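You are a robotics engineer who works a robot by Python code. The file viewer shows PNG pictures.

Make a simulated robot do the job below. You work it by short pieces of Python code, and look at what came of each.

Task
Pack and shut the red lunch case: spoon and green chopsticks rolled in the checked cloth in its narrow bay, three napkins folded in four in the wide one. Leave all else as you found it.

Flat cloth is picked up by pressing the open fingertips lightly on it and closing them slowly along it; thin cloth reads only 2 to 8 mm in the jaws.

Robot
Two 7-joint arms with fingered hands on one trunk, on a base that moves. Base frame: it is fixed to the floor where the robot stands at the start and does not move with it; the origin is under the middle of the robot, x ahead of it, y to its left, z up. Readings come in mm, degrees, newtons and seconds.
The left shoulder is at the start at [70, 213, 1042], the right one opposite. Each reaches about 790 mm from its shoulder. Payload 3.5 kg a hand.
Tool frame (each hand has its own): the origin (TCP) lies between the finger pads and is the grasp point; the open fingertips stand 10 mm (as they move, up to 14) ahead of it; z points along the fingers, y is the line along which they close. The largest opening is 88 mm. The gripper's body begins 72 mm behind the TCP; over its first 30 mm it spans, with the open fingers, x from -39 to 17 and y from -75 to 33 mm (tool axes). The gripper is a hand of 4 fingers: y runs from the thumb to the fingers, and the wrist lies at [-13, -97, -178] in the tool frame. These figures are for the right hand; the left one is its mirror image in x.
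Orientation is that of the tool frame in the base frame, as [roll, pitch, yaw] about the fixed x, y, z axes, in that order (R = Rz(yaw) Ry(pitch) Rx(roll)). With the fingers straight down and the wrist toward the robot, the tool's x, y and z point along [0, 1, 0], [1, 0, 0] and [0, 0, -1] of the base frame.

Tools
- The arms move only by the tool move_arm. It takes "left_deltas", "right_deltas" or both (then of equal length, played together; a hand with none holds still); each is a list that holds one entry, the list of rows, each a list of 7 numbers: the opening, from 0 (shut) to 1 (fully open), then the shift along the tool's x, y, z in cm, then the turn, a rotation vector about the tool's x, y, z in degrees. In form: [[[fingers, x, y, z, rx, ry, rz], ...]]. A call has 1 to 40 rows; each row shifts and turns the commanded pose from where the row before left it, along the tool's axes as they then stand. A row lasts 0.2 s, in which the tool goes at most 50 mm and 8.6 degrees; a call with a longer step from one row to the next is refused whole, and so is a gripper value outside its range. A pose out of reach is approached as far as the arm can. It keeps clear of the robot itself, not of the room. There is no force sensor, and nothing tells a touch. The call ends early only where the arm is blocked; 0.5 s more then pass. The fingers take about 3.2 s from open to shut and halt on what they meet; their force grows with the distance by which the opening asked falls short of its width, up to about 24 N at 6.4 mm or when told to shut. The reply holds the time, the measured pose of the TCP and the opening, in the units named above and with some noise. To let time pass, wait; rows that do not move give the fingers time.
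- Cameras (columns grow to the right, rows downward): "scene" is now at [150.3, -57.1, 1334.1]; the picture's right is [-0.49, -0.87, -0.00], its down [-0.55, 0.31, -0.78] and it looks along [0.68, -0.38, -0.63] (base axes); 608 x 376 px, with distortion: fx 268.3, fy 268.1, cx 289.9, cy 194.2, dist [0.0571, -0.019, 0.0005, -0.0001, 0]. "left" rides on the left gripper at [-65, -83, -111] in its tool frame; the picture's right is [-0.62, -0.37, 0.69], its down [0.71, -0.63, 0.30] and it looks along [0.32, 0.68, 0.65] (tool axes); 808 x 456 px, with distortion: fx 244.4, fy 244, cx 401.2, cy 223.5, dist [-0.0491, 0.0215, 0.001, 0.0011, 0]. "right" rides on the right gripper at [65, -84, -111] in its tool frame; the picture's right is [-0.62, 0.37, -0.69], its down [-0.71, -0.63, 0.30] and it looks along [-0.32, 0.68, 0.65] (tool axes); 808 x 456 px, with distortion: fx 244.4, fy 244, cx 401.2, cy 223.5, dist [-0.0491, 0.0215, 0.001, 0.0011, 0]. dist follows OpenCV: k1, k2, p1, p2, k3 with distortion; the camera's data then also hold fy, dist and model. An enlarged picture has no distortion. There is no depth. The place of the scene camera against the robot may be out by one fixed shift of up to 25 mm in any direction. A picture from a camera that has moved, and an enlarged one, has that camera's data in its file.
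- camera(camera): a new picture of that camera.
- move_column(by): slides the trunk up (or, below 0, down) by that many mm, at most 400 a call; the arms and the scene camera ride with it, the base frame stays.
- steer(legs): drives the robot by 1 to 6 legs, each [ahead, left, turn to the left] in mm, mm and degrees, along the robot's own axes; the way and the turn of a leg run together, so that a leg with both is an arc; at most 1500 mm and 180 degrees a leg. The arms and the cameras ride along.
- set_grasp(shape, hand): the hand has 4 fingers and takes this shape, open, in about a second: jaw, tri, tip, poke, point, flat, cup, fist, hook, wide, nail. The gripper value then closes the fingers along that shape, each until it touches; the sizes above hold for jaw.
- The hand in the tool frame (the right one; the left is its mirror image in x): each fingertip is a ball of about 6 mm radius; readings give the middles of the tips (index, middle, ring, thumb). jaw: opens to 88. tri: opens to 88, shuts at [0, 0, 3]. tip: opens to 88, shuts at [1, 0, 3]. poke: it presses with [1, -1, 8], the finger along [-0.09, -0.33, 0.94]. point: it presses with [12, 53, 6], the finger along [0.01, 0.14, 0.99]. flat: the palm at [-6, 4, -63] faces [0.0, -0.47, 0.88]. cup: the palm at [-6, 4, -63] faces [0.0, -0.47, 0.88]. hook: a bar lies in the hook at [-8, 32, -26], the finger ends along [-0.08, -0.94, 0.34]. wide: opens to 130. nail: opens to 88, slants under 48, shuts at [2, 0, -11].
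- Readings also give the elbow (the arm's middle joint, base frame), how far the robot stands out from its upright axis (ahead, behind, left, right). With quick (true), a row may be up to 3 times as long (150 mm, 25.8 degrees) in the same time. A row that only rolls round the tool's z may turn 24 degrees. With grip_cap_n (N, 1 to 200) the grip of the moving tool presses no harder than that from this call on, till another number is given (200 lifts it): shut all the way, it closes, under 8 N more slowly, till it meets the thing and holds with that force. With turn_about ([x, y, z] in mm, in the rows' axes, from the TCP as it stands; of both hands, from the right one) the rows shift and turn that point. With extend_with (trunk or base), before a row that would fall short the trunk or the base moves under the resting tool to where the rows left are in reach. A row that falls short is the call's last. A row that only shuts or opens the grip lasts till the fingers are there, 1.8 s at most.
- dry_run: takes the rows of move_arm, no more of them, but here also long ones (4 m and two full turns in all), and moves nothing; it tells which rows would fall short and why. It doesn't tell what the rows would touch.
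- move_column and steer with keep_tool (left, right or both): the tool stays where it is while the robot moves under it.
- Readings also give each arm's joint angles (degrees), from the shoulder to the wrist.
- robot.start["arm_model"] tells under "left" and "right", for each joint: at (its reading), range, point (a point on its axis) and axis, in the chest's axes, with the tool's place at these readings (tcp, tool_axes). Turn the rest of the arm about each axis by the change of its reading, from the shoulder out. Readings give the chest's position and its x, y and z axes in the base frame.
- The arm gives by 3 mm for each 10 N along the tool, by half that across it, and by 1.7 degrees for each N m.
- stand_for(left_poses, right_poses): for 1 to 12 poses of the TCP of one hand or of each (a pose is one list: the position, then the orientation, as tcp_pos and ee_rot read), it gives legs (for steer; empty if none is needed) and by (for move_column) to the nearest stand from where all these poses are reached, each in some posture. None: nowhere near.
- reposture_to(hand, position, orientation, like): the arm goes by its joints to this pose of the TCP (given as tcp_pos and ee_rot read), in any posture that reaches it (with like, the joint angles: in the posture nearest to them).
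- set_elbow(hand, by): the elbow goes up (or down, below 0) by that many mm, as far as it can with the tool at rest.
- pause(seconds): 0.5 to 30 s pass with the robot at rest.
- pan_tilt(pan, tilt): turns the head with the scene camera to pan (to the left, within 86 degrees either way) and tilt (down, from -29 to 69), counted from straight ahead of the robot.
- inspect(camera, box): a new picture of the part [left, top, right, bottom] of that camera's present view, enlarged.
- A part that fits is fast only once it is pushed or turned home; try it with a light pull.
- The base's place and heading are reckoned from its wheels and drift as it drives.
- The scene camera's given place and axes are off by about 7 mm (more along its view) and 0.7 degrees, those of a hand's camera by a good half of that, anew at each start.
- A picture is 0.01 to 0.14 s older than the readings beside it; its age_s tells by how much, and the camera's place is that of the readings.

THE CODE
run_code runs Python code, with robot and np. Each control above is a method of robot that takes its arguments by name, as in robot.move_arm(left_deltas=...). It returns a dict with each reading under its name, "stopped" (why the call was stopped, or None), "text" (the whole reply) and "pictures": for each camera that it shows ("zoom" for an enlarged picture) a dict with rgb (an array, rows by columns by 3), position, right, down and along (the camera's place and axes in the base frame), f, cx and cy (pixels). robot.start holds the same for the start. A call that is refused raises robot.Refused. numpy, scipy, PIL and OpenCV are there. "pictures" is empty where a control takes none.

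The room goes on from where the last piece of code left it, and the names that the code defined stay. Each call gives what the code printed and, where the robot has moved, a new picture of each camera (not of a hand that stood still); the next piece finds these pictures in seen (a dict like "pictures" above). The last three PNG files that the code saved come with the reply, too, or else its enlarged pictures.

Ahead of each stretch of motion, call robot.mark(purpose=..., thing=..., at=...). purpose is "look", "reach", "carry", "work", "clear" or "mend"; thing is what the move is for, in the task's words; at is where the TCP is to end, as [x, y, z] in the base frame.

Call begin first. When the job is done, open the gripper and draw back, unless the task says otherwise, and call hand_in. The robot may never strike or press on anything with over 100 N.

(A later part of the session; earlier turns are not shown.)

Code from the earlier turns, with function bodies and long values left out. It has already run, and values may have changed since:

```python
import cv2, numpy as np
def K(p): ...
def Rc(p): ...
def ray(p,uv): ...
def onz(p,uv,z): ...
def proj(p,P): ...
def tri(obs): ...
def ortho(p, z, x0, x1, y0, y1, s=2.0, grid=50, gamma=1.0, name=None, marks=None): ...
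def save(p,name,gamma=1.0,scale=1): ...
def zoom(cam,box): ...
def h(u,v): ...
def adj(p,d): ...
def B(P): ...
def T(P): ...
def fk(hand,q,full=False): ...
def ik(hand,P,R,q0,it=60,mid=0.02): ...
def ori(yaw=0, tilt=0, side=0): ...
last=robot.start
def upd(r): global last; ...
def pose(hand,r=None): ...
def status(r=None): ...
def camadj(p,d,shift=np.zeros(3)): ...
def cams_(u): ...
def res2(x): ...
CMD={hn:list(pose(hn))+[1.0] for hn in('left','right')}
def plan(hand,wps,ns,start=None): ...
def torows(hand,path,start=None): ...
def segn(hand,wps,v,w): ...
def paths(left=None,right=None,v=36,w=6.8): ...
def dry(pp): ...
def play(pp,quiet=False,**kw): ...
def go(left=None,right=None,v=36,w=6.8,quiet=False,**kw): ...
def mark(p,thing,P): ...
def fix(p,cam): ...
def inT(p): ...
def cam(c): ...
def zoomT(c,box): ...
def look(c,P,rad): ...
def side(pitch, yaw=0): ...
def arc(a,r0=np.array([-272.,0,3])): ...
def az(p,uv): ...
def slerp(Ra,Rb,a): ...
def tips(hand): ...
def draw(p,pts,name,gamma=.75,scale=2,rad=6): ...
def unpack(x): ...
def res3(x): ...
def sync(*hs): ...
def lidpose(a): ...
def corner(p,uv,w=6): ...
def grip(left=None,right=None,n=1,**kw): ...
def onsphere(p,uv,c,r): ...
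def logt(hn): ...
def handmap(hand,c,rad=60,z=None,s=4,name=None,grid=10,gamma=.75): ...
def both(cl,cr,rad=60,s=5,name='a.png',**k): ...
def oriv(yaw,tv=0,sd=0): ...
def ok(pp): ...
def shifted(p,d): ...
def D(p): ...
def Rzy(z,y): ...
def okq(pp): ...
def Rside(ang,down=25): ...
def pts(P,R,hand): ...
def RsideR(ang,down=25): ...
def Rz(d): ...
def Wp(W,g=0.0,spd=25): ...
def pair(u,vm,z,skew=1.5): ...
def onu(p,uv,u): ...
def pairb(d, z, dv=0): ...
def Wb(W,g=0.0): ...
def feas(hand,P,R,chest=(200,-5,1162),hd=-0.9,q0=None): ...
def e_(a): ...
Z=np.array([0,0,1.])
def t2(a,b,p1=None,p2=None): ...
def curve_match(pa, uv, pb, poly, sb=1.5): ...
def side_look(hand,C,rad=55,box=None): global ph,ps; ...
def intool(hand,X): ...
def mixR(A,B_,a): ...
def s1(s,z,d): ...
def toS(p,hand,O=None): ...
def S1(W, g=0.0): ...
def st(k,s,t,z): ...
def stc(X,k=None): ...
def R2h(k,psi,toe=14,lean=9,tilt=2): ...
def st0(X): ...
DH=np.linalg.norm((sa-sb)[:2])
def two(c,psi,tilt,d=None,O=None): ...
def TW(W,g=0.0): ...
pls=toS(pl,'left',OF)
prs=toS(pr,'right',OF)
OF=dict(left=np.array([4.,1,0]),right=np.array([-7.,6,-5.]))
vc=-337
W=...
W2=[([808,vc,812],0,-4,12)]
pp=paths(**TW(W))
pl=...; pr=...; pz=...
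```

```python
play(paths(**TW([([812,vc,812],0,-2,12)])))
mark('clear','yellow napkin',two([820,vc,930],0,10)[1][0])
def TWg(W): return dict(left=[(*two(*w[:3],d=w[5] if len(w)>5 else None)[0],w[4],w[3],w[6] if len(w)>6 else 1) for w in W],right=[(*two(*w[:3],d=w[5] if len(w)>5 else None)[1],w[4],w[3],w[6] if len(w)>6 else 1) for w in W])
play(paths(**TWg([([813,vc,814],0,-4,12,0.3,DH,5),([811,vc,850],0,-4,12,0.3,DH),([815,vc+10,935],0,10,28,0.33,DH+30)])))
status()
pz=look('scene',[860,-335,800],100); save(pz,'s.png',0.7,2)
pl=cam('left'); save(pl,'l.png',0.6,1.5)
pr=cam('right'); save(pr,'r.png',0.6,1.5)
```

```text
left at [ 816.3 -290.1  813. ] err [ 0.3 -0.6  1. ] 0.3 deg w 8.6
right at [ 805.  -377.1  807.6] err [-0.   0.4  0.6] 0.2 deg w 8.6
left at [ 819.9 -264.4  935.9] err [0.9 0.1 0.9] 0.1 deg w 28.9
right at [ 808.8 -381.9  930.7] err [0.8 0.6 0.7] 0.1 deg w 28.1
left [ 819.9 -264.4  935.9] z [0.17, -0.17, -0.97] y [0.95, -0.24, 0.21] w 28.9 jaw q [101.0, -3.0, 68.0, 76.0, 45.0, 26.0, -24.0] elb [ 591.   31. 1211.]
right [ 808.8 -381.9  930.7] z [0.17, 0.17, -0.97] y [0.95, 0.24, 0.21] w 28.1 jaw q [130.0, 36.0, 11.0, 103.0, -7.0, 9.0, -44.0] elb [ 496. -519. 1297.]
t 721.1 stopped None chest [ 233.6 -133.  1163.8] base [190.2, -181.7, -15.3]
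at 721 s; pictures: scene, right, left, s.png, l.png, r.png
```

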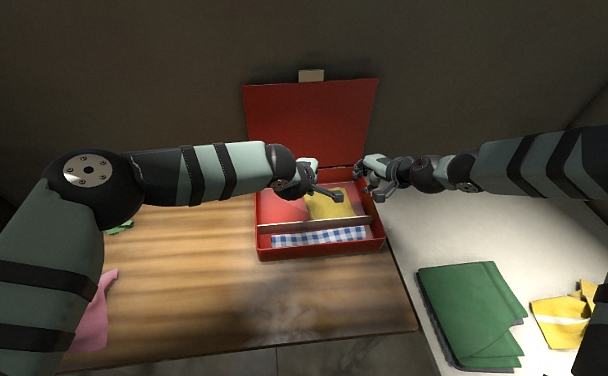

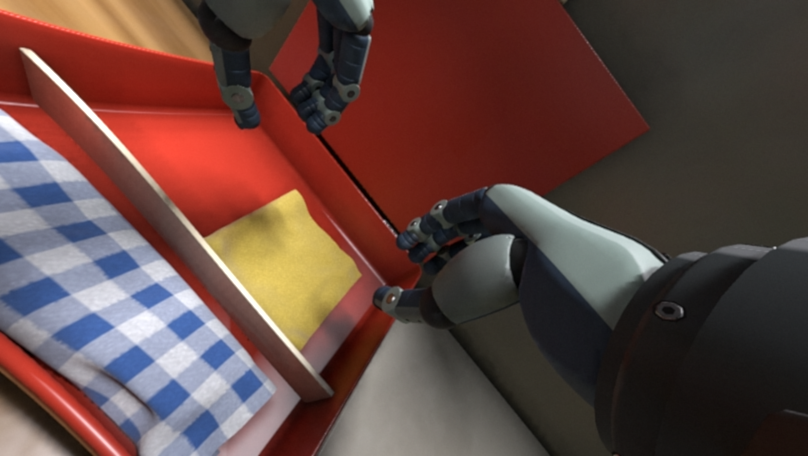

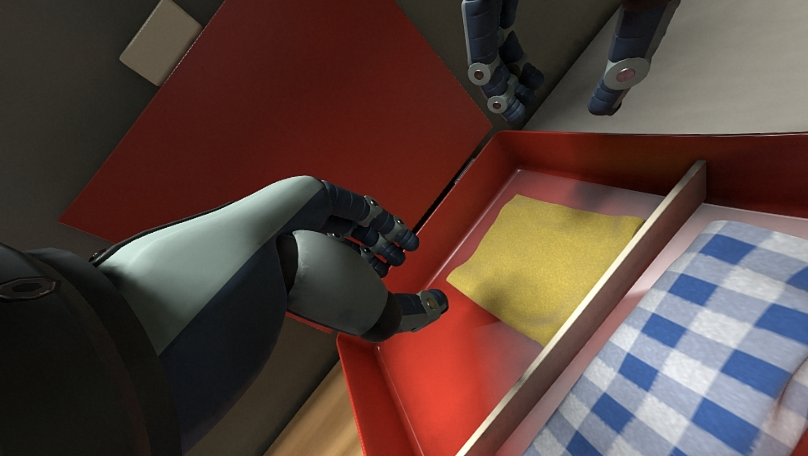

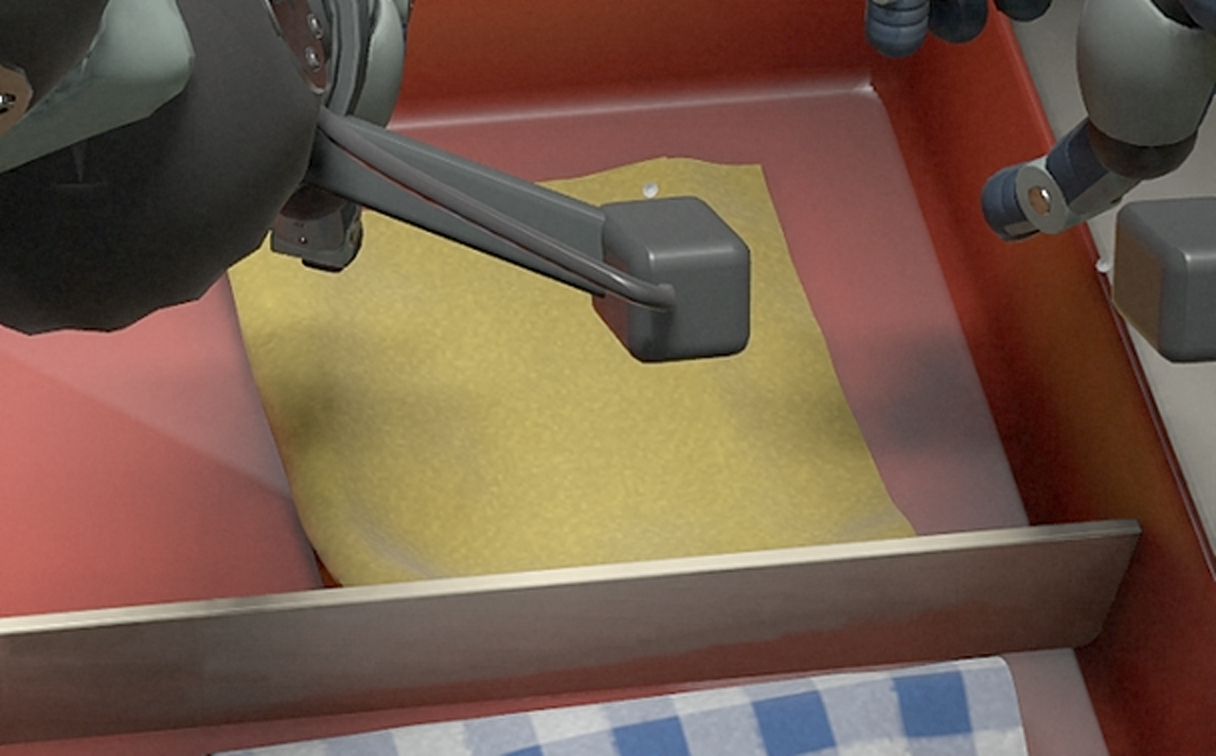

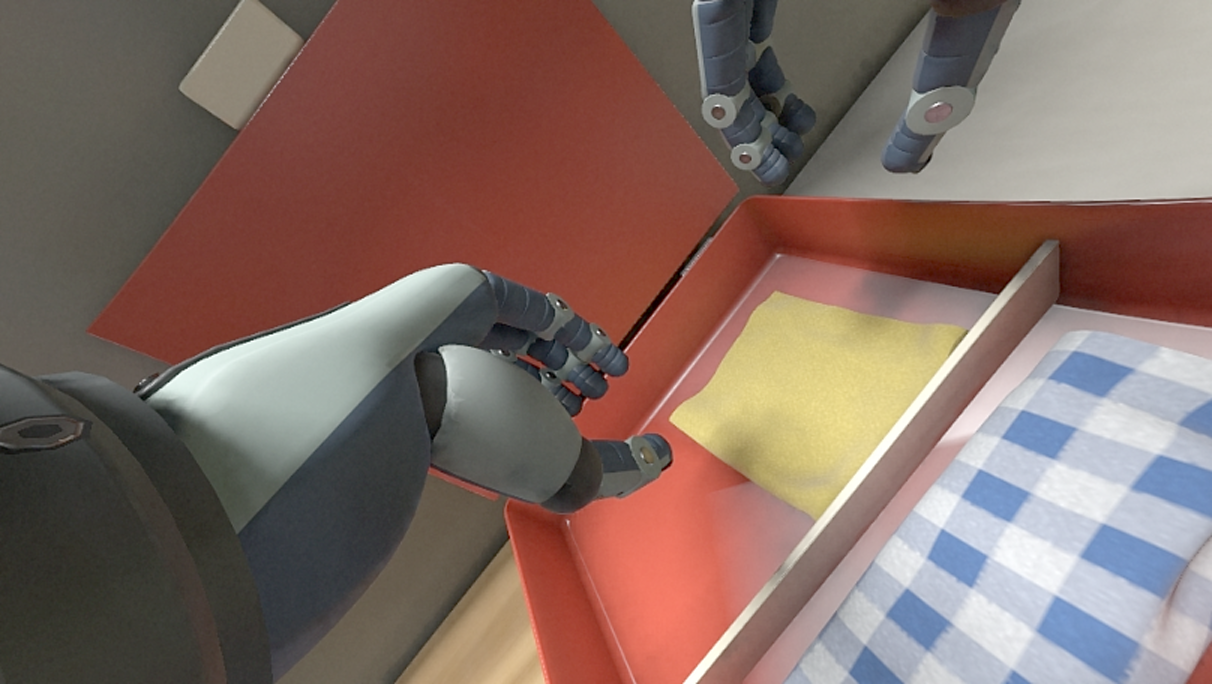

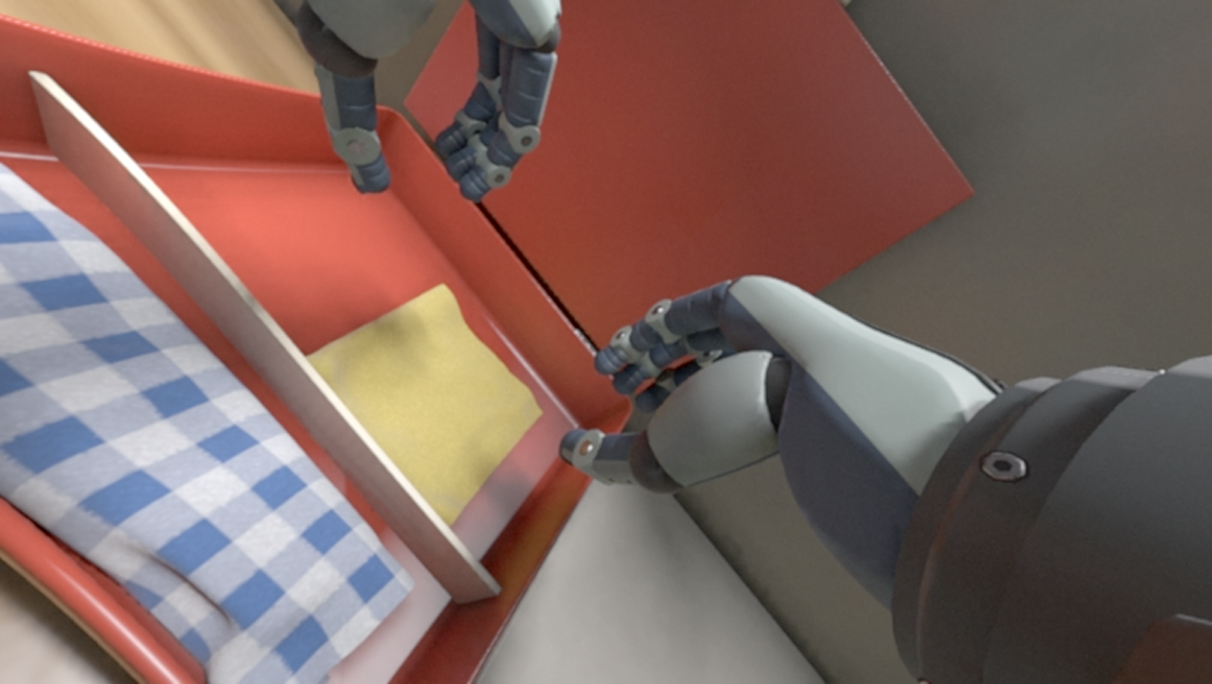

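```python
mark('reach','pink napkin',[715,245,800])
r=upd(robot.steer(legs=[[-35,125,0]])); sync('left','right')
pp=paths(left=[([770,60,935],ori(-20,8,-5),0.36),([735,300,900],ori(-35,8,0),0.4)],right=[([720,-190,935],mixR(CMD['right'][1],RsideR(-10,25),.55),0.38),([660,-110,935],RsideR(-10,25),0.38)])
if ok(pp):
    play(pp); status()
    ps=look('scene',[650,270,795],110); save(ps,'s.png',0.7,2)
    pl=look('left',[690,250,795],70); save(pl,'l.png',0.7,1.5)
    pr=look('right',[660,260,795],100); save(pr,'r.png',0.7,1.5)
```

```text
left at [734.3 300.4 899.7] err [-0.7  0.4 -0.3] 0.1 deg w 34.3
right at [ 659.3 -109.3  934.8] err [-0.7  0.7 -0.2] 0.3 deg w 31.6
left [734.3 300.4 899.7] z [0.11, -0.08, -0.99] y [0.81, -0.57, 0.14] w 34.3 jaw q [115.0, 68.0, 44.0, 100.0, 21.0, -7.0, -90.0] elb [ 399.  472. 1200.]
right [ 659.3 -109.3  934.8] z [0.16, 0.89, -0.42] y [0.98, -0.18, 0.0] w 31.6 jaw q [106.0, 52.0, 24.0, 125.0, -37.0, 21.0, -29.0] elb [ 445. -448. 1191.]
t 726.8 stopped None chest [ 198.3   -2.9 1163.5] base [189.0, -50.9, -15.1]
at 727 s; pictures: scene, right, left, s.png, l.png, r.png
```

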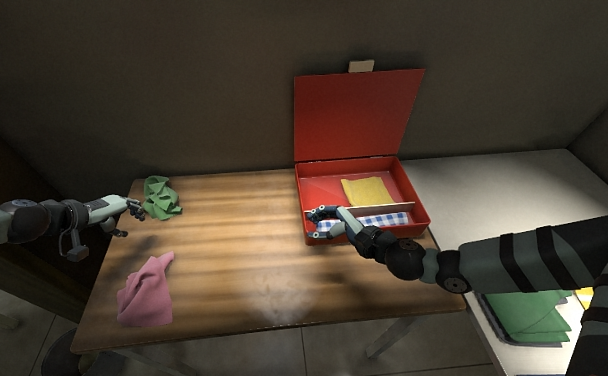

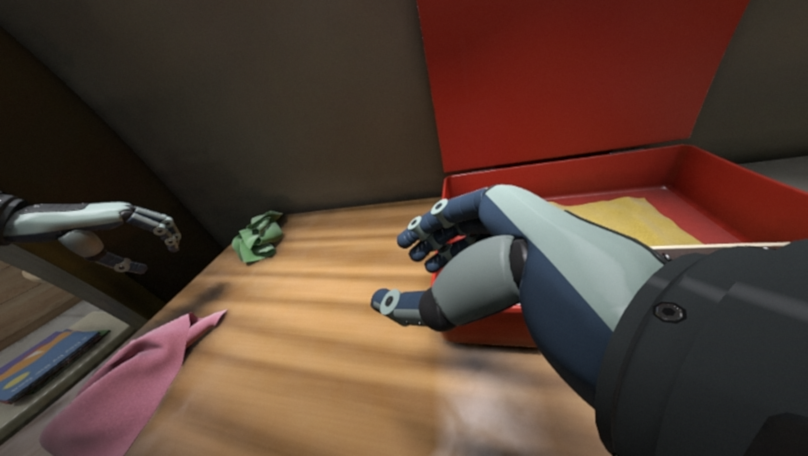

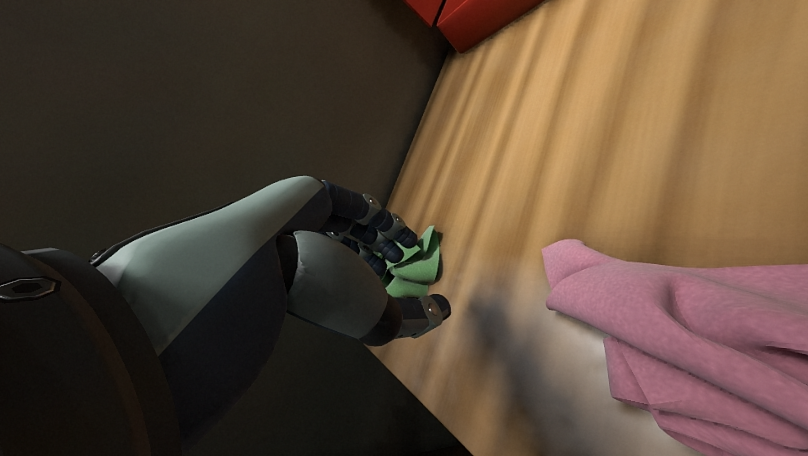

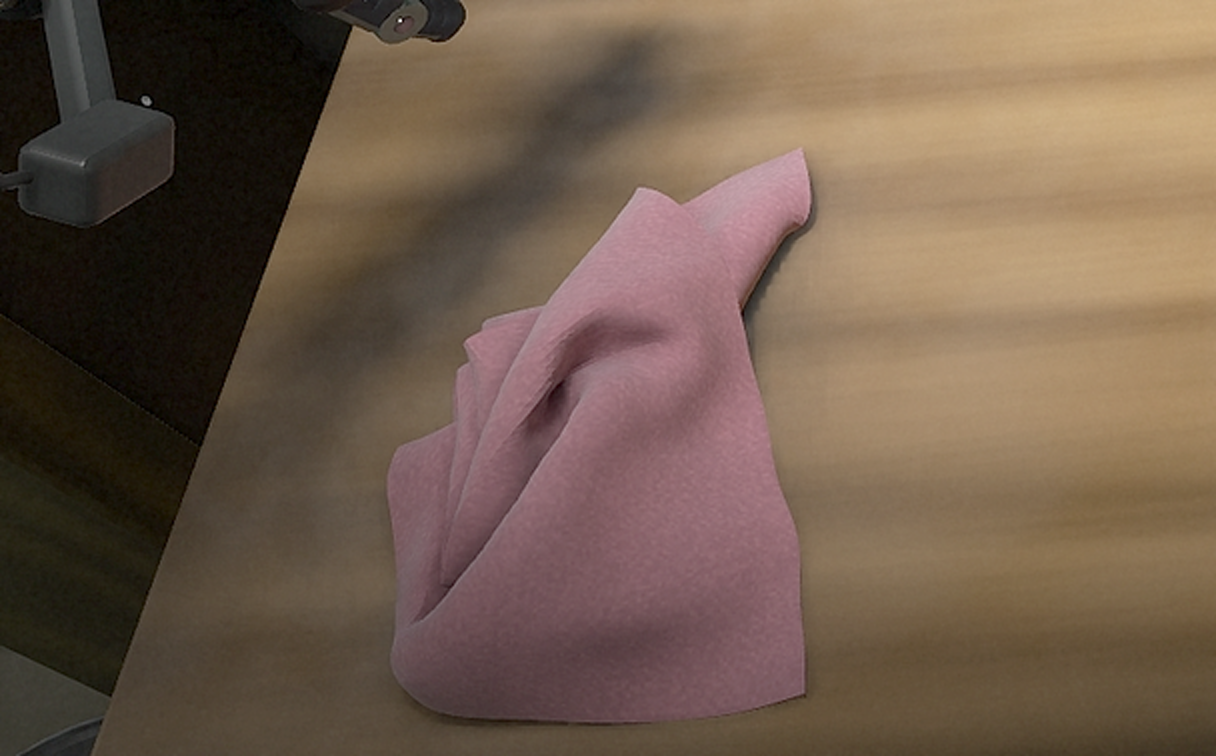

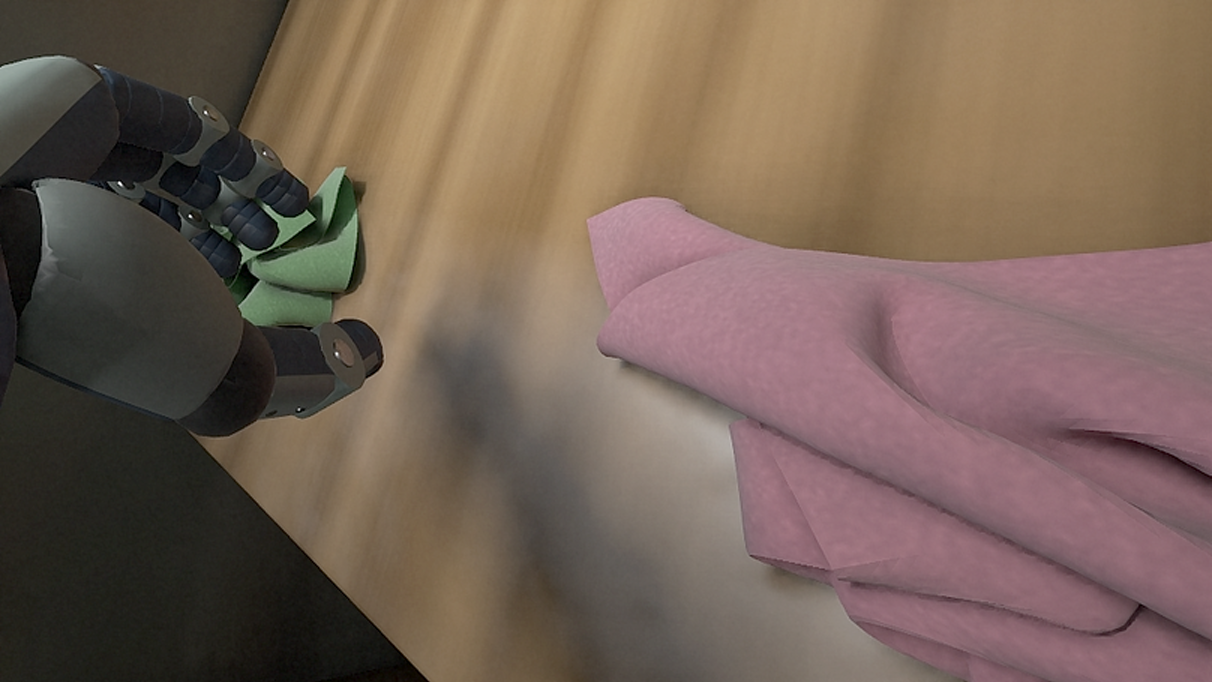

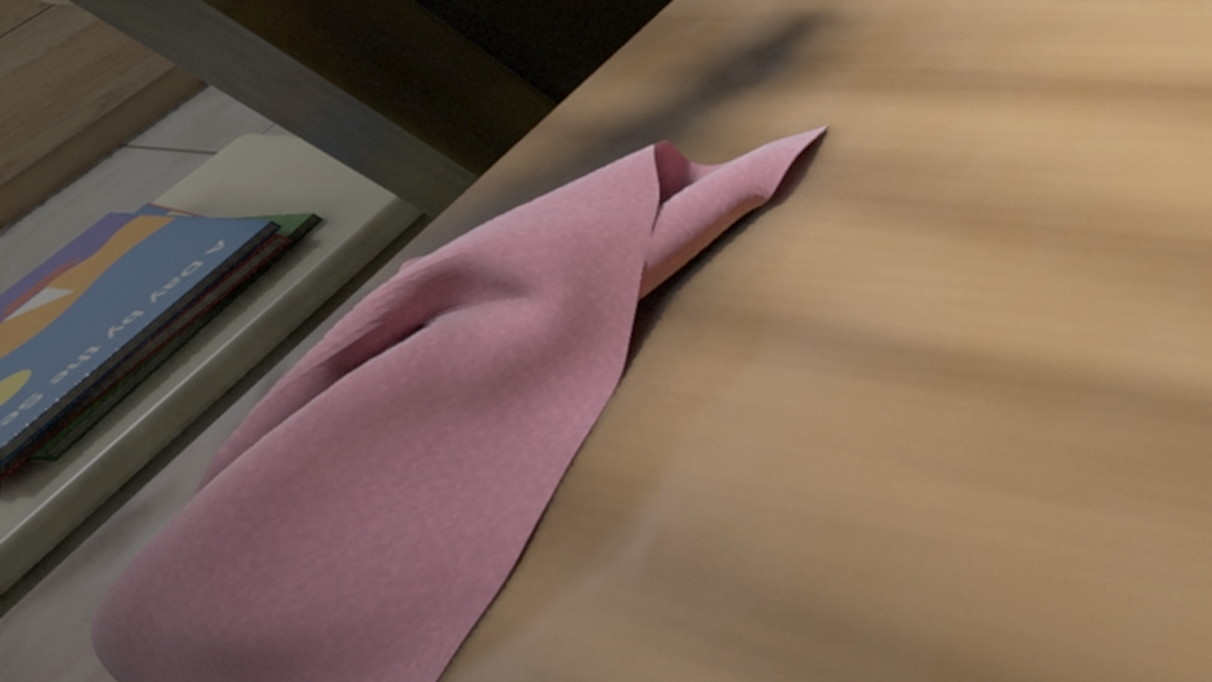

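```python
pls=toS(pl,'left',OF); prs=toS(pr,'right',OF)
print('tip',tri([(ps,h(802,149)),(pls,np.array((587,219))/1.5),(prs,np.array((828,126))/1.5)]))
print('roll end',tri([(ps,h(803,222)),(pls,np.array((684,207))/1.5),(prs,np.array((768,200))/1.5)]))
print('top fold',tri([(ps,h(640,188)),(pls,np.array((600,345))/1.5),(prs,np.array((657,144))/1.5)]))
for uv in [(740,172),(690,202),(760,270)]: print(onz(ps,h(*uv),786),onz(ps,h(*uv),795))
im=ortho(ps,790,660,750,200,300,s=8,grid=10,gamma=.7,name='o.png')
```

```text
tip (array([717.9, 243.6, 787.8]), [2.6, 1.6, 1.7])
roll end (array([687.1, 236.5, 792.1]), [2.3, 1.4, 1.5])
top fold (array([695.5, 286.8, 809.6]), [4.4, 3.0, 2.2])
[711.8 261.2 786. ] [706.7 257.1 795. ]
[702.1 276.  786. ] [697.2 271.7 795. ]
[674.6 247.9 786. ] [670. 244. 795.]
at 727 s; pictures: o.png
```

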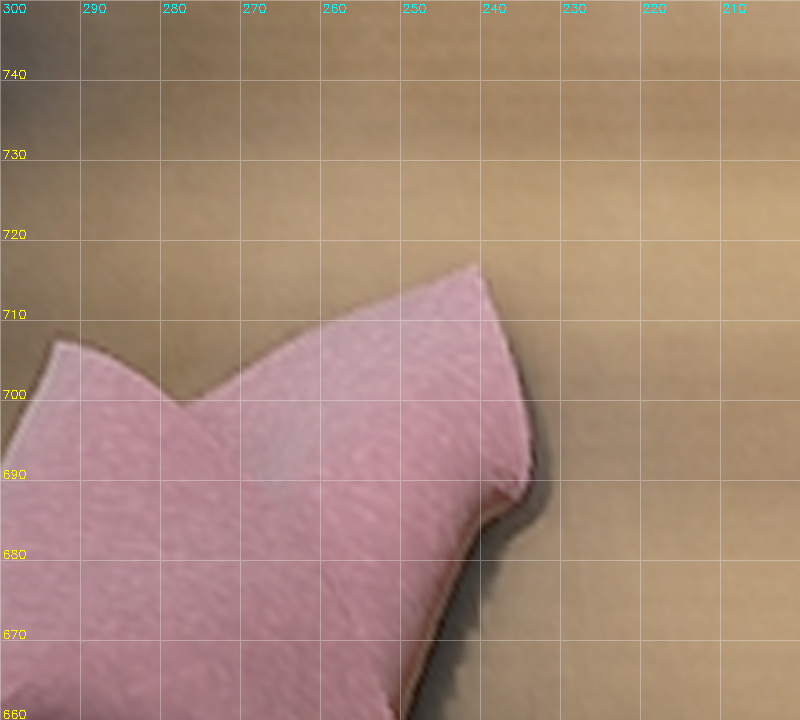

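```python
ps2=look('scene',[700,250,790],35); save(ps2,'s.png',0.7,1.5)
pr2=look('right',[700,248,790],30); save(pr2,'r.png',0.7,1.5)
pl2=look('left',[702,250,790],30); save(pl2,'l.png',0.7,1.2)
```

```text
at 727 s; pictures: s.png, r.png, l.png
```

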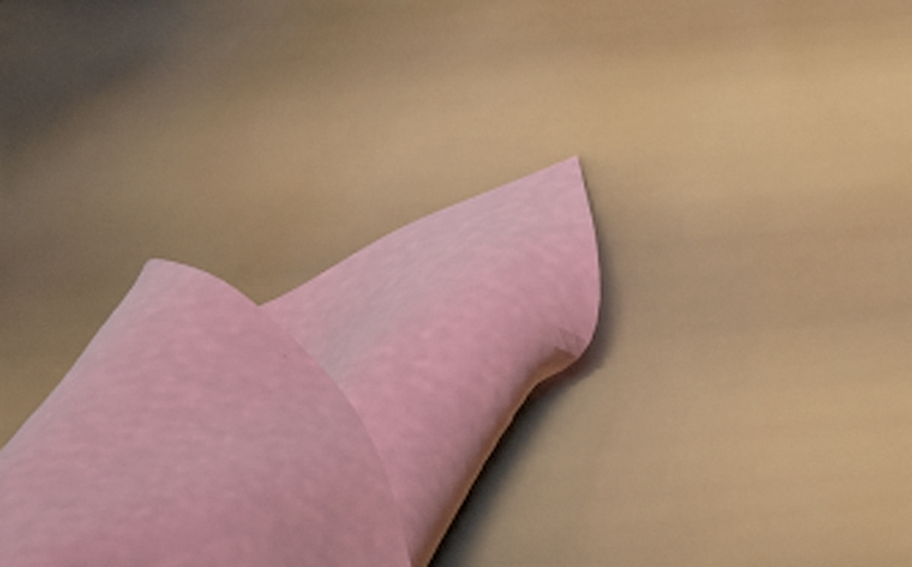

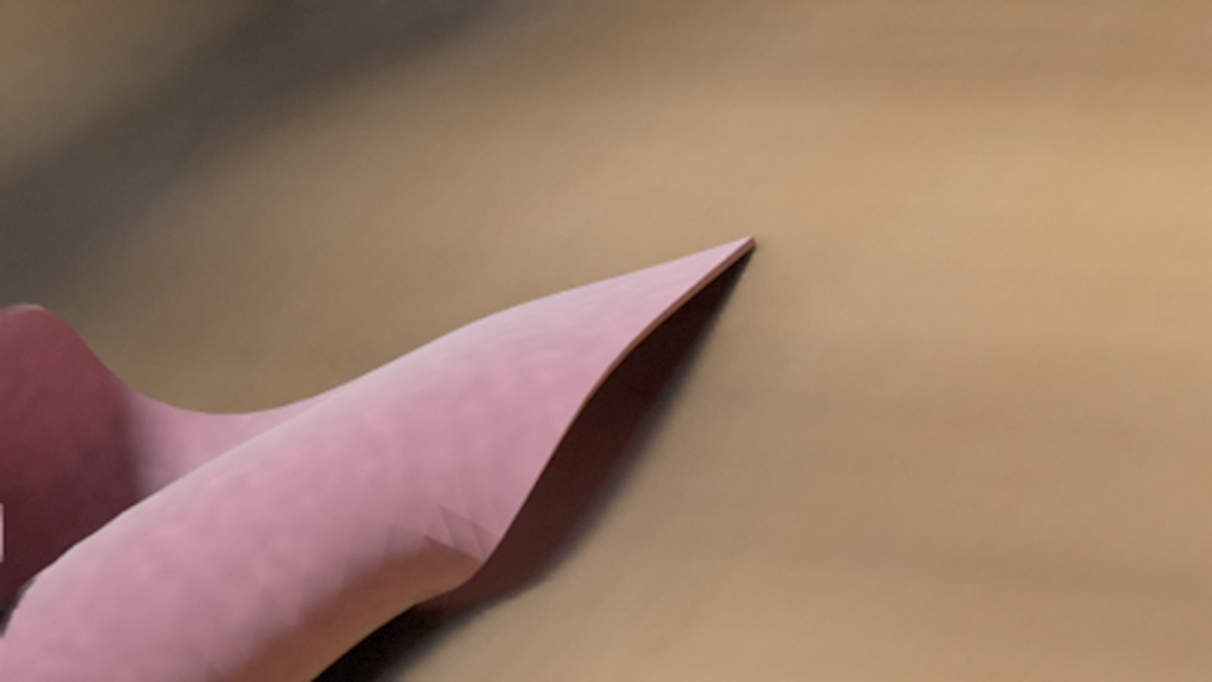

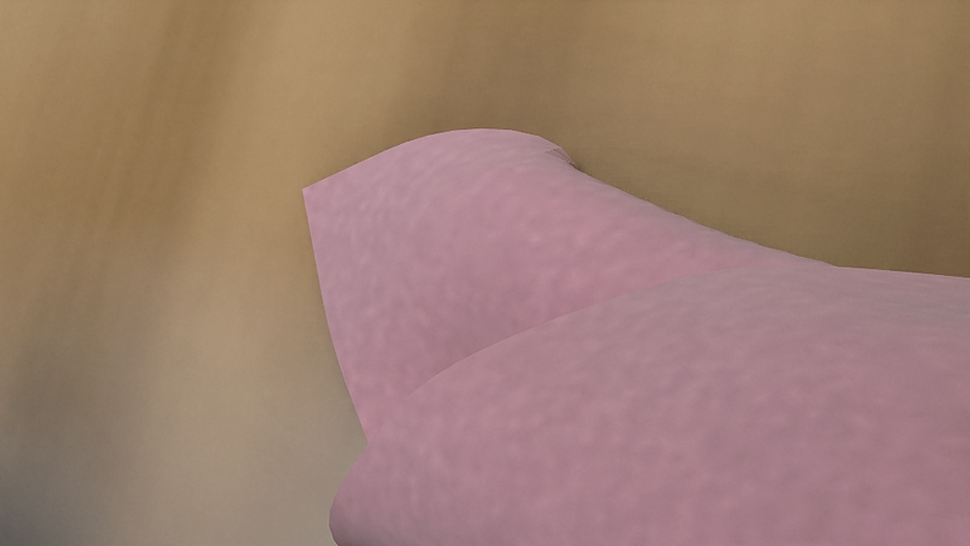

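```python
tipL=onz(pl2,np.array((303,189))/1.2,783); tipR=onz(pr2,np.array((752,238))/1.5,779); tipS=onz(ps2,np.array((578,155))/1.5,785)
print(tipL,tipR,tipS)
qr=dict(pr2); qr['position']=np.array(pr2['position'])+(tipL-tipR)
edge=[(752,238),(680,300),(620,355),(585,403),(545,470),(510,525),(485,560),(455,588)]
for uv in [(360,160),(420,137),(480,128),(530,134),(565,152)]: print(curve_match(pl2,np.array(uv)/1.2,qr,edge))
```

```text
[723.8 245.2 783. ] [714.1 258.5 779. ] [719.6 241.8 785. ]
(array([715.8, 241.1, 786.9]), np.float64(1.6))
(array([708. , 238. , 790.2]), np.float64(1.9))
(array([701.4, 236.1, 790.5]), np.float64(1.6))
(array([696.4, 235.8, 789.3]), np.float64(1.5))
(array([692.9, 237.2, 787.7]), np.float64(3.0))
at 727 s; pictures: none, as the robot has not moved
```

```python
Rp=ori(-76,-8,0); ey=e_(-76); P0=np.array([707.5,238,792.5])
pp=paths(left=[(P0+[6,20,45],ori(-64,-3,0),0.36,25),(P0+8*Z,Rp,0.36,12),(P0,Rp,0.36,4)])
if ok(pp):
    mark('reach','pink napkin corner',P0)
    play(pp); print(tips('left'))
    go(left=[(P0-9*ey-1.2*Z,Rp,0.15,36,6)],grip_cap_n=10); print(tips('left'))
    ps2=look('scene',[700,250,795],40); save(ps2,'s.png',0.7,1.5)
    pr2=look('right',[700,248,795],35); save(pr2,'r.png',0.7,1.5)
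    pl2=zoomT('left',[340,190,520,340]); save(pl2,'l.png',0.7,1.2)
```

```text
left at [707.1 237.1 794. ] err [-0.4 -0.9  1.5] 0.4 deg w 32.0
[[707.4 215.6 789.3]
 [721.2 218.7 788.2]
 [734.9 220.1 790.9]
 [701.7 258.3 794.8]]
left at [704.5 246.4 791.3] err [-0.9 -0.3  0. ] 0.2 deg w 14.4
[[702.7 238.4 788.6]
 [715.5 237.4 788.1]
 [729.  242.2 790.3]
 [702.5 248.7 792.4]]
at 731 s; pictures: scene, left, s.png, r.png, l.png
```

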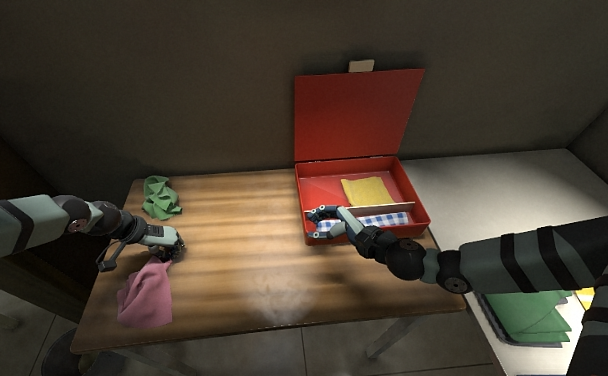

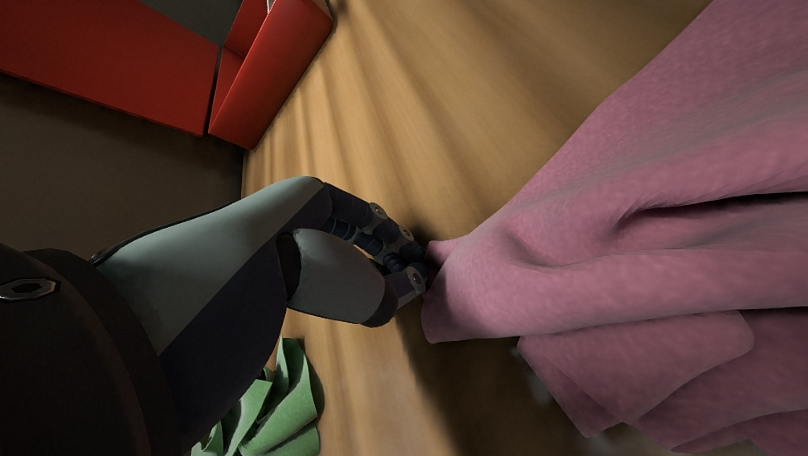

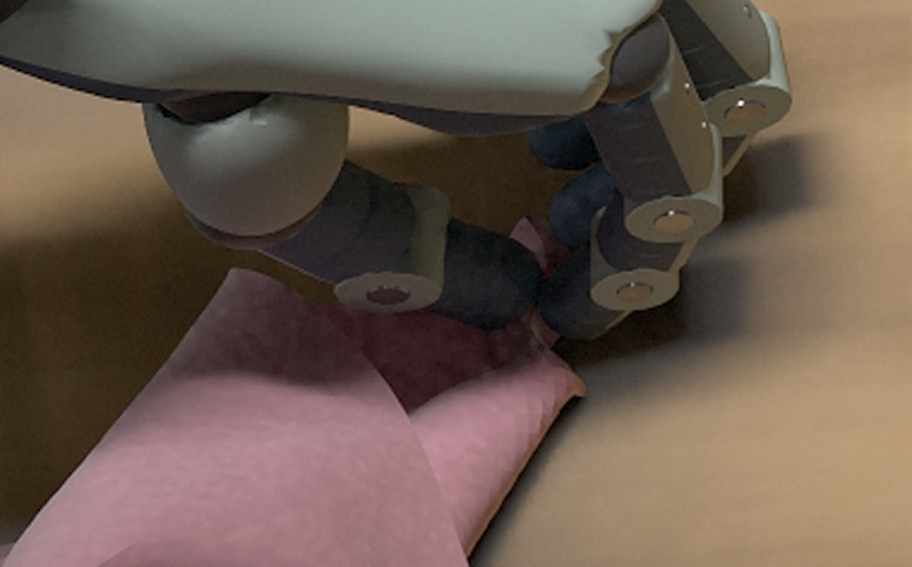

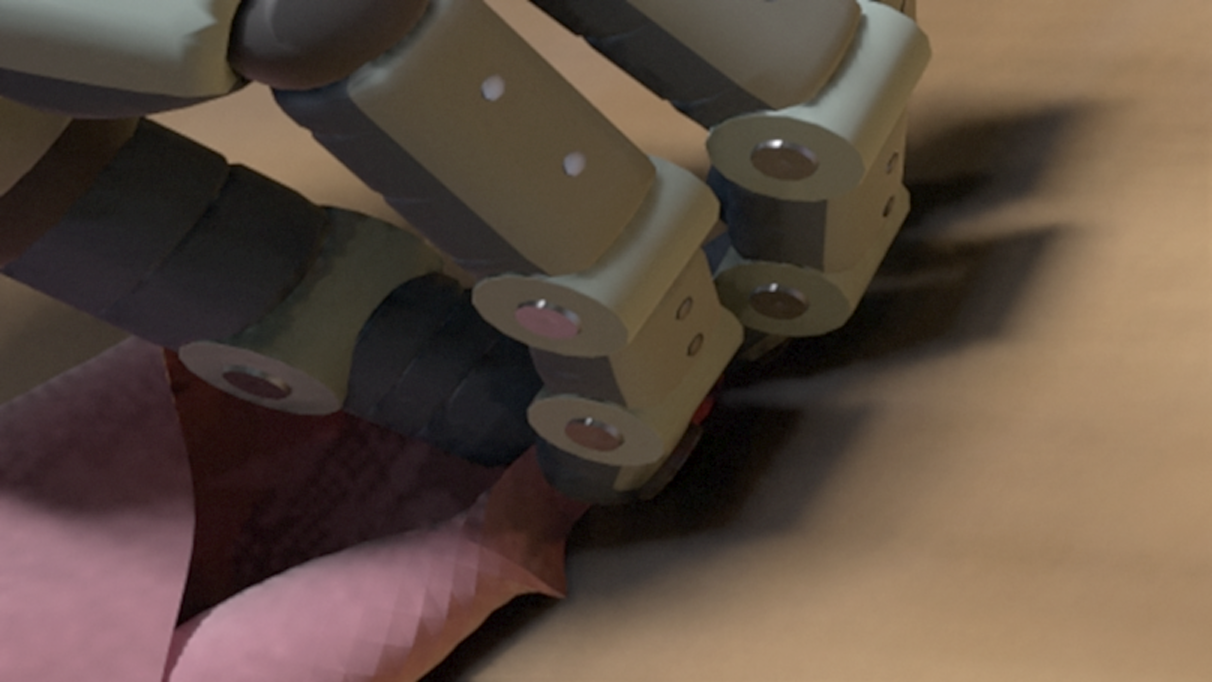

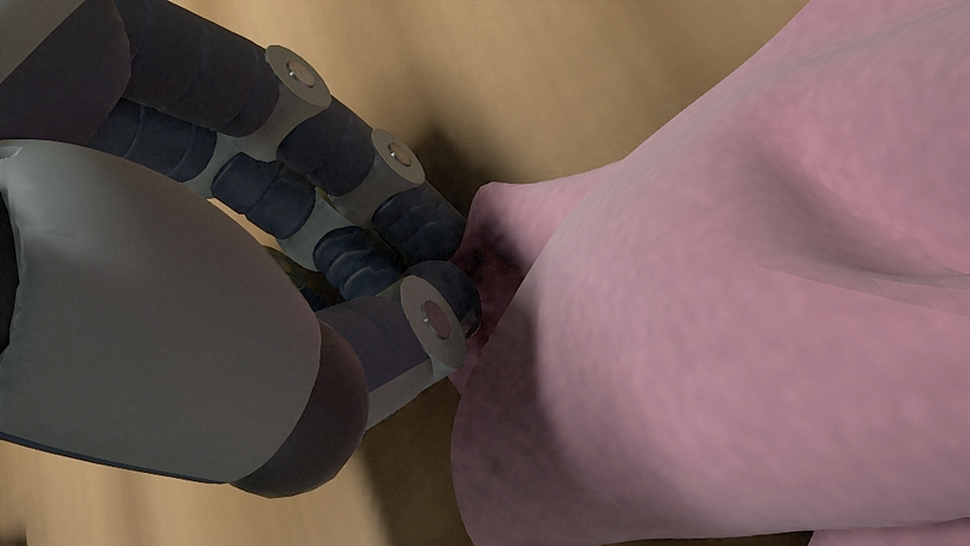

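```python
P1=CMD['left'][0]
go(left=[(P1-2*ey-1*Z,ori(-76,-4,0),0.0,36,5),(None,None,0.0,36,2)],grip_cap_n=12); print(tips('left'))
go(left=[(P1+22*Z,ori(-76,-4,0),0.0,10)])
ps2=look('scene',[700,250,805],45); save(ps2,'s.png',0.7,1.5)
pr2=look('right',[700,248,805],40); save(pr2,'r.png',0.7,1.5)
pl2=zoomT('left',[340,190,520,340]); save(pl2,'l.png',0.7,1.2)
```

```text
left at [703.9 248.9 791.3] err [-0.9  0.2  1. ] 0.2 deg w 5.5
[[700.9 240.  788.4]
 [714.2 246.3 790. ]
 [727.3 250.8 790.4]
 [702.7 251.  791.6]]
left at [704.9 247.  813.5] err [-0.4  0.2  0.2] 0.2 deg w 0.0
at 734 s; pictures: scene, left, s.png, r.png, l.png
```

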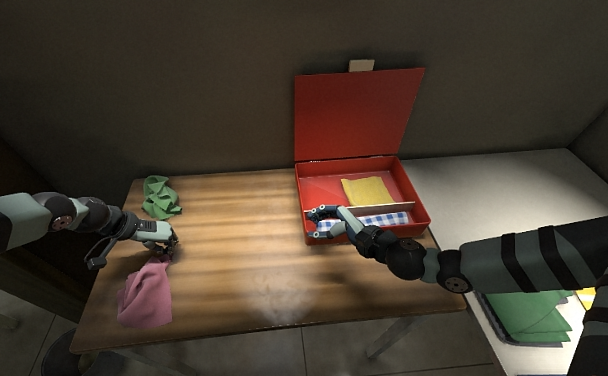

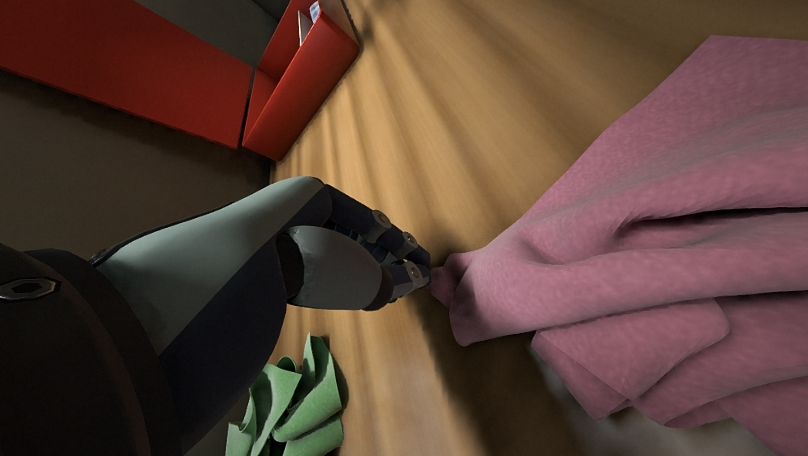

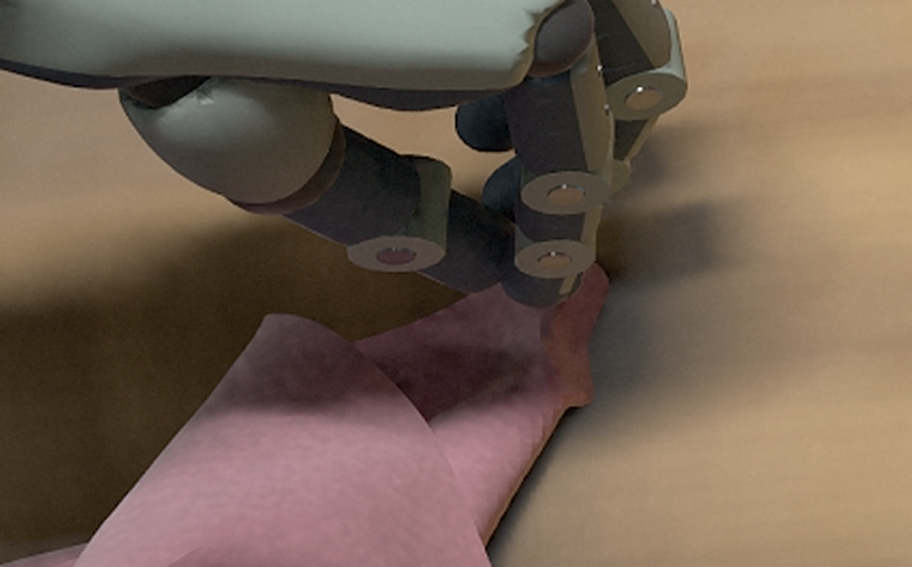

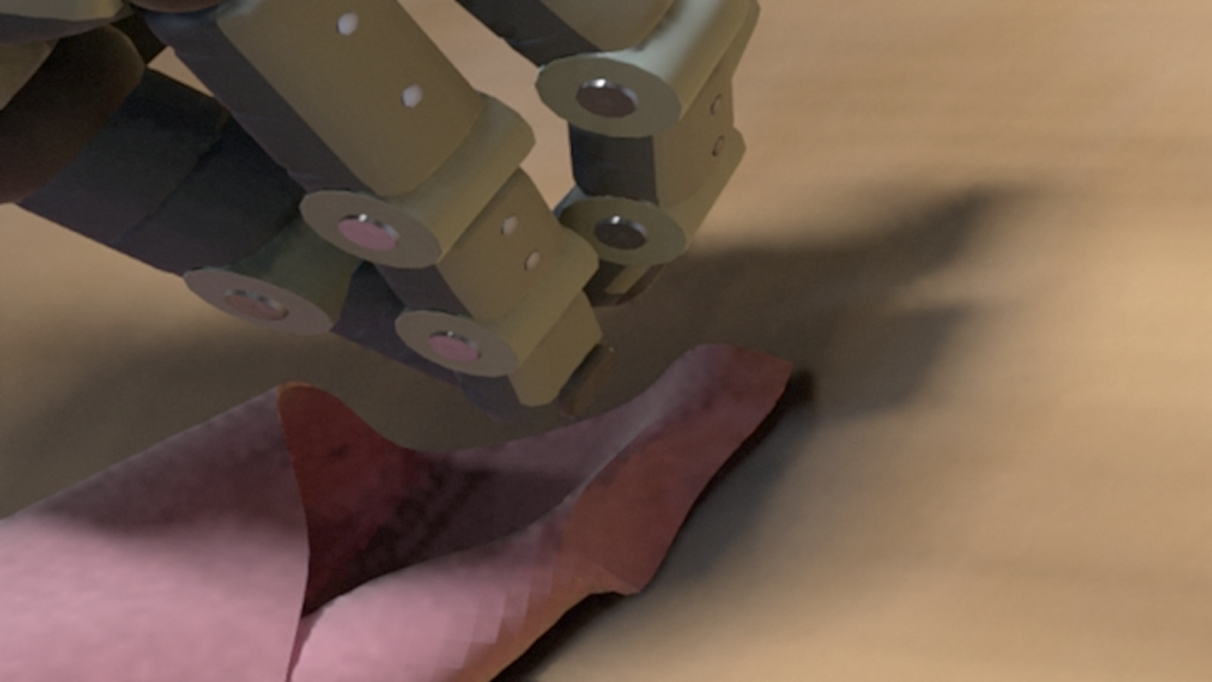

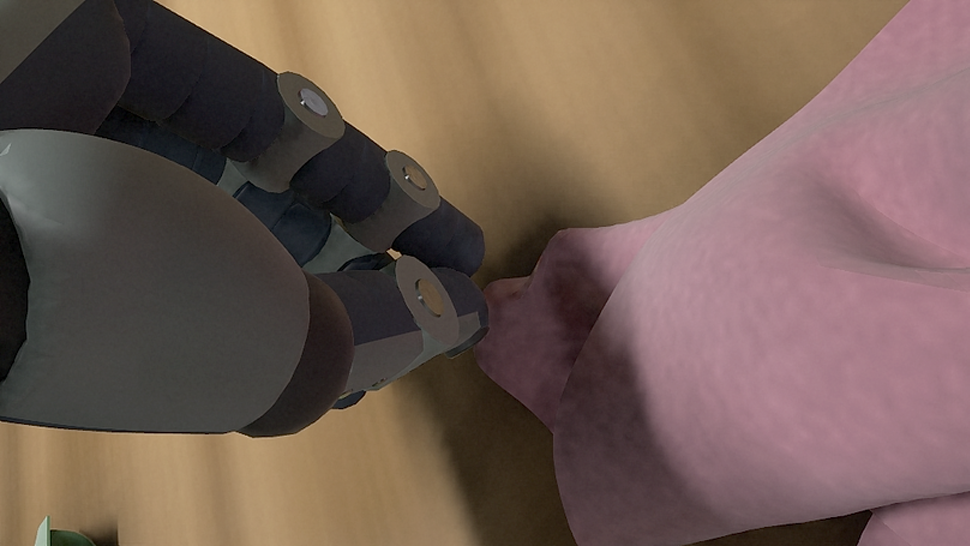

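```python
Rp=ori(-76,1,0); P0=np.array([701,252,789.5])
mark('mend','pink napkin corner',P0)
go(left=[(P0+14*Z,Rp,0.42,36,7),(P0,Rp,0.42,4)]); print(tips('left'))
go(left=[(P0-1*ey,Rp,0.2,36,6)],grip_cap_n=12); print(tips('left'))
ps2=look('scene',[700,250,795],40); save(ps2,'s.png',0.7,1.5)
pl2=zoomT('left',[340,190,520,340]); save(pl2,'l.png',0.6,1.2)
```

```text
left at [700.7 251.9 791.6] err [-0.3 -0.1  2.1] 0.3 deg w 37.1
[[702.3 226.7 789.2]
 [715.3 231.2 788.8]
 [729.5 234.8 792.6]
 [694.4 277.3 789.5]]
left at [700.3 252.1 789.8] err [-0.4 -0.9  0.3] 0.2 deg w 13.7
[[697.  242.5 788.5]
 [710.3 244.6 787.5]
 [724.6 248.8 789.8]
 [697.7 257.2 790. ]]
at 739 s; pictures: scene, left, s.png, l.png
```

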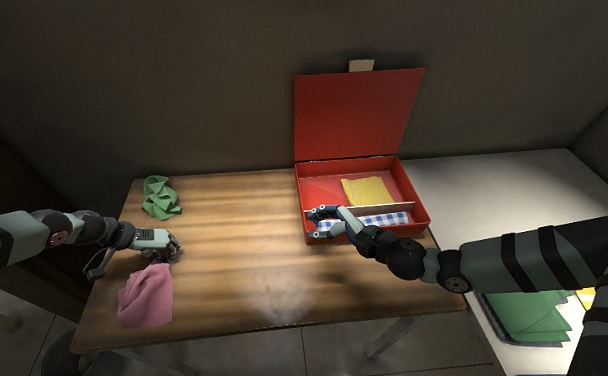

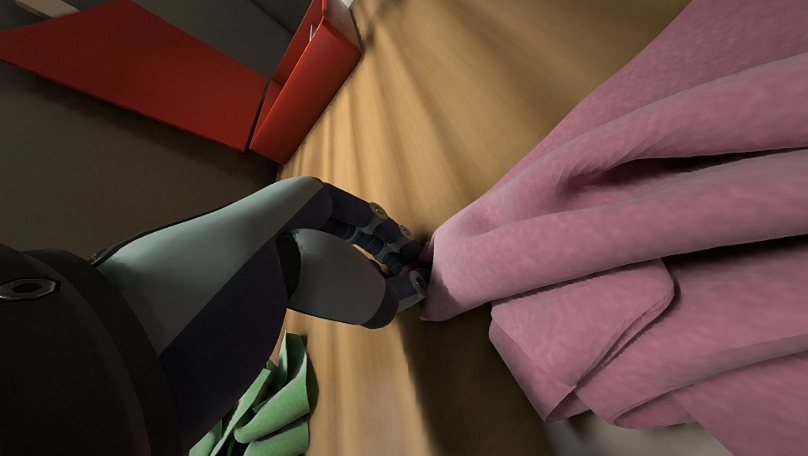

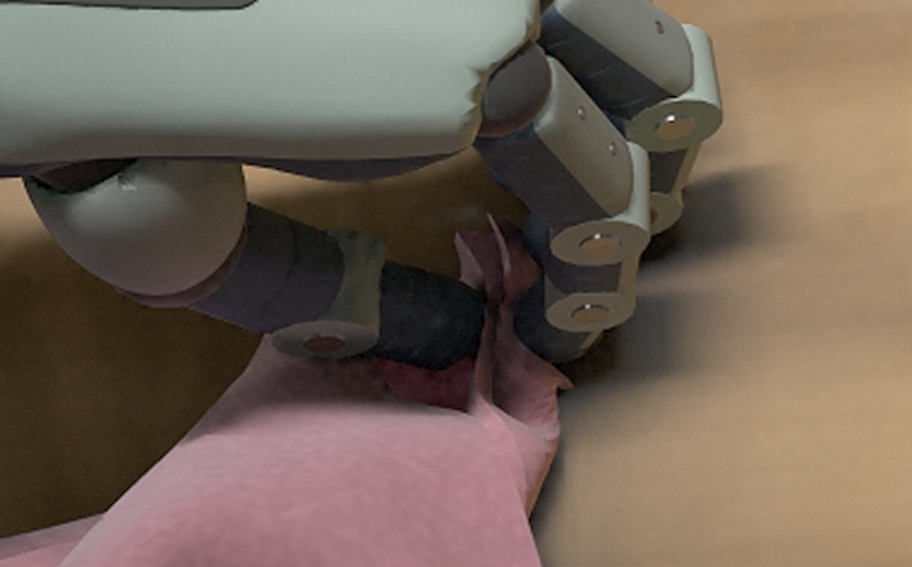

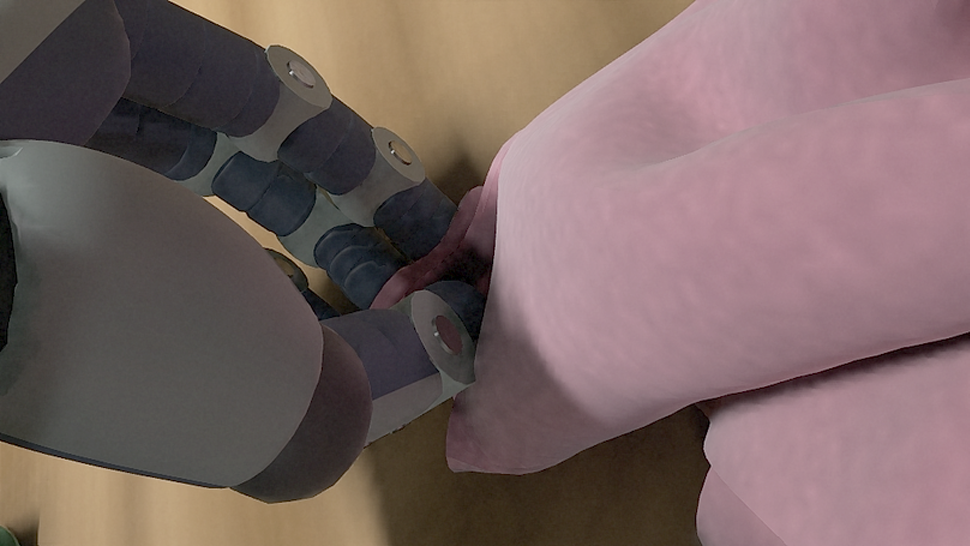

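```python
P1=CMD['left'][0]
go(left=[(P1,Rp,0.0,36,5),(P1+3*Z,Rp,0.0,36,2)],grip_cap_n=12)
mark('carry','pink napkin',[690,100,1145])
go(left=[(P1+[3,-8,60],Rp,0.0,20)])
if last['left_gripper_width']>1:
    go(left=[([690,215,1010],ori(-80,0,0),0.0,34),([685,100,1145],ori(-85,0,0),0.0,28),(None,None,0.0,36,3)])
status()
ps=look('scene',[690,90,920],140); save(ps,'s.png',0.7,2)
pr=cam('right'); save(pr,'r.png',0.7,1.5)
pl=cam('left'); save(pl,'l.png',0.7,1.5)
```

```text
left at [699.4 253.1 792.3] err [-1.4  0.1 -0.2] 0.2 deg w 5.5
left at [702.7 244.9 849.3] err [-1.1 -0.1 -0.2] 0.2 deg w 3.9
left at [ 684.8  100.  1144.3] err [-0.2  0.  -0.7] 0.4 deg w 3.9
left [ 684.8  100.  1144.3] z [-0.0, 0.0, -1.0] y [0.09, -1.0, -0.0] w 3.9 jaw q [139.0, 35.0, 56.0, 90.0, 40.0, -53.0, -93.0] elb [ 451.  355. 1346.]
right [ 659.1 -110.2  935.1] z [0.16, 0.89, -0.42] y [0.98, -0.18, 0.0] w 31.6 jaw q [106.0, 53.0, 24.0, 125.0, -37.0, 21.0, -29.0] elb [ 445. -448. 1191.]
t 746.5 stopped None chest [ 198.5   -3.8 1163.1] base [189.0, -50.9, -15.1]
at 748 s; pictures: scene, left, s.png, r.png, l.png
```

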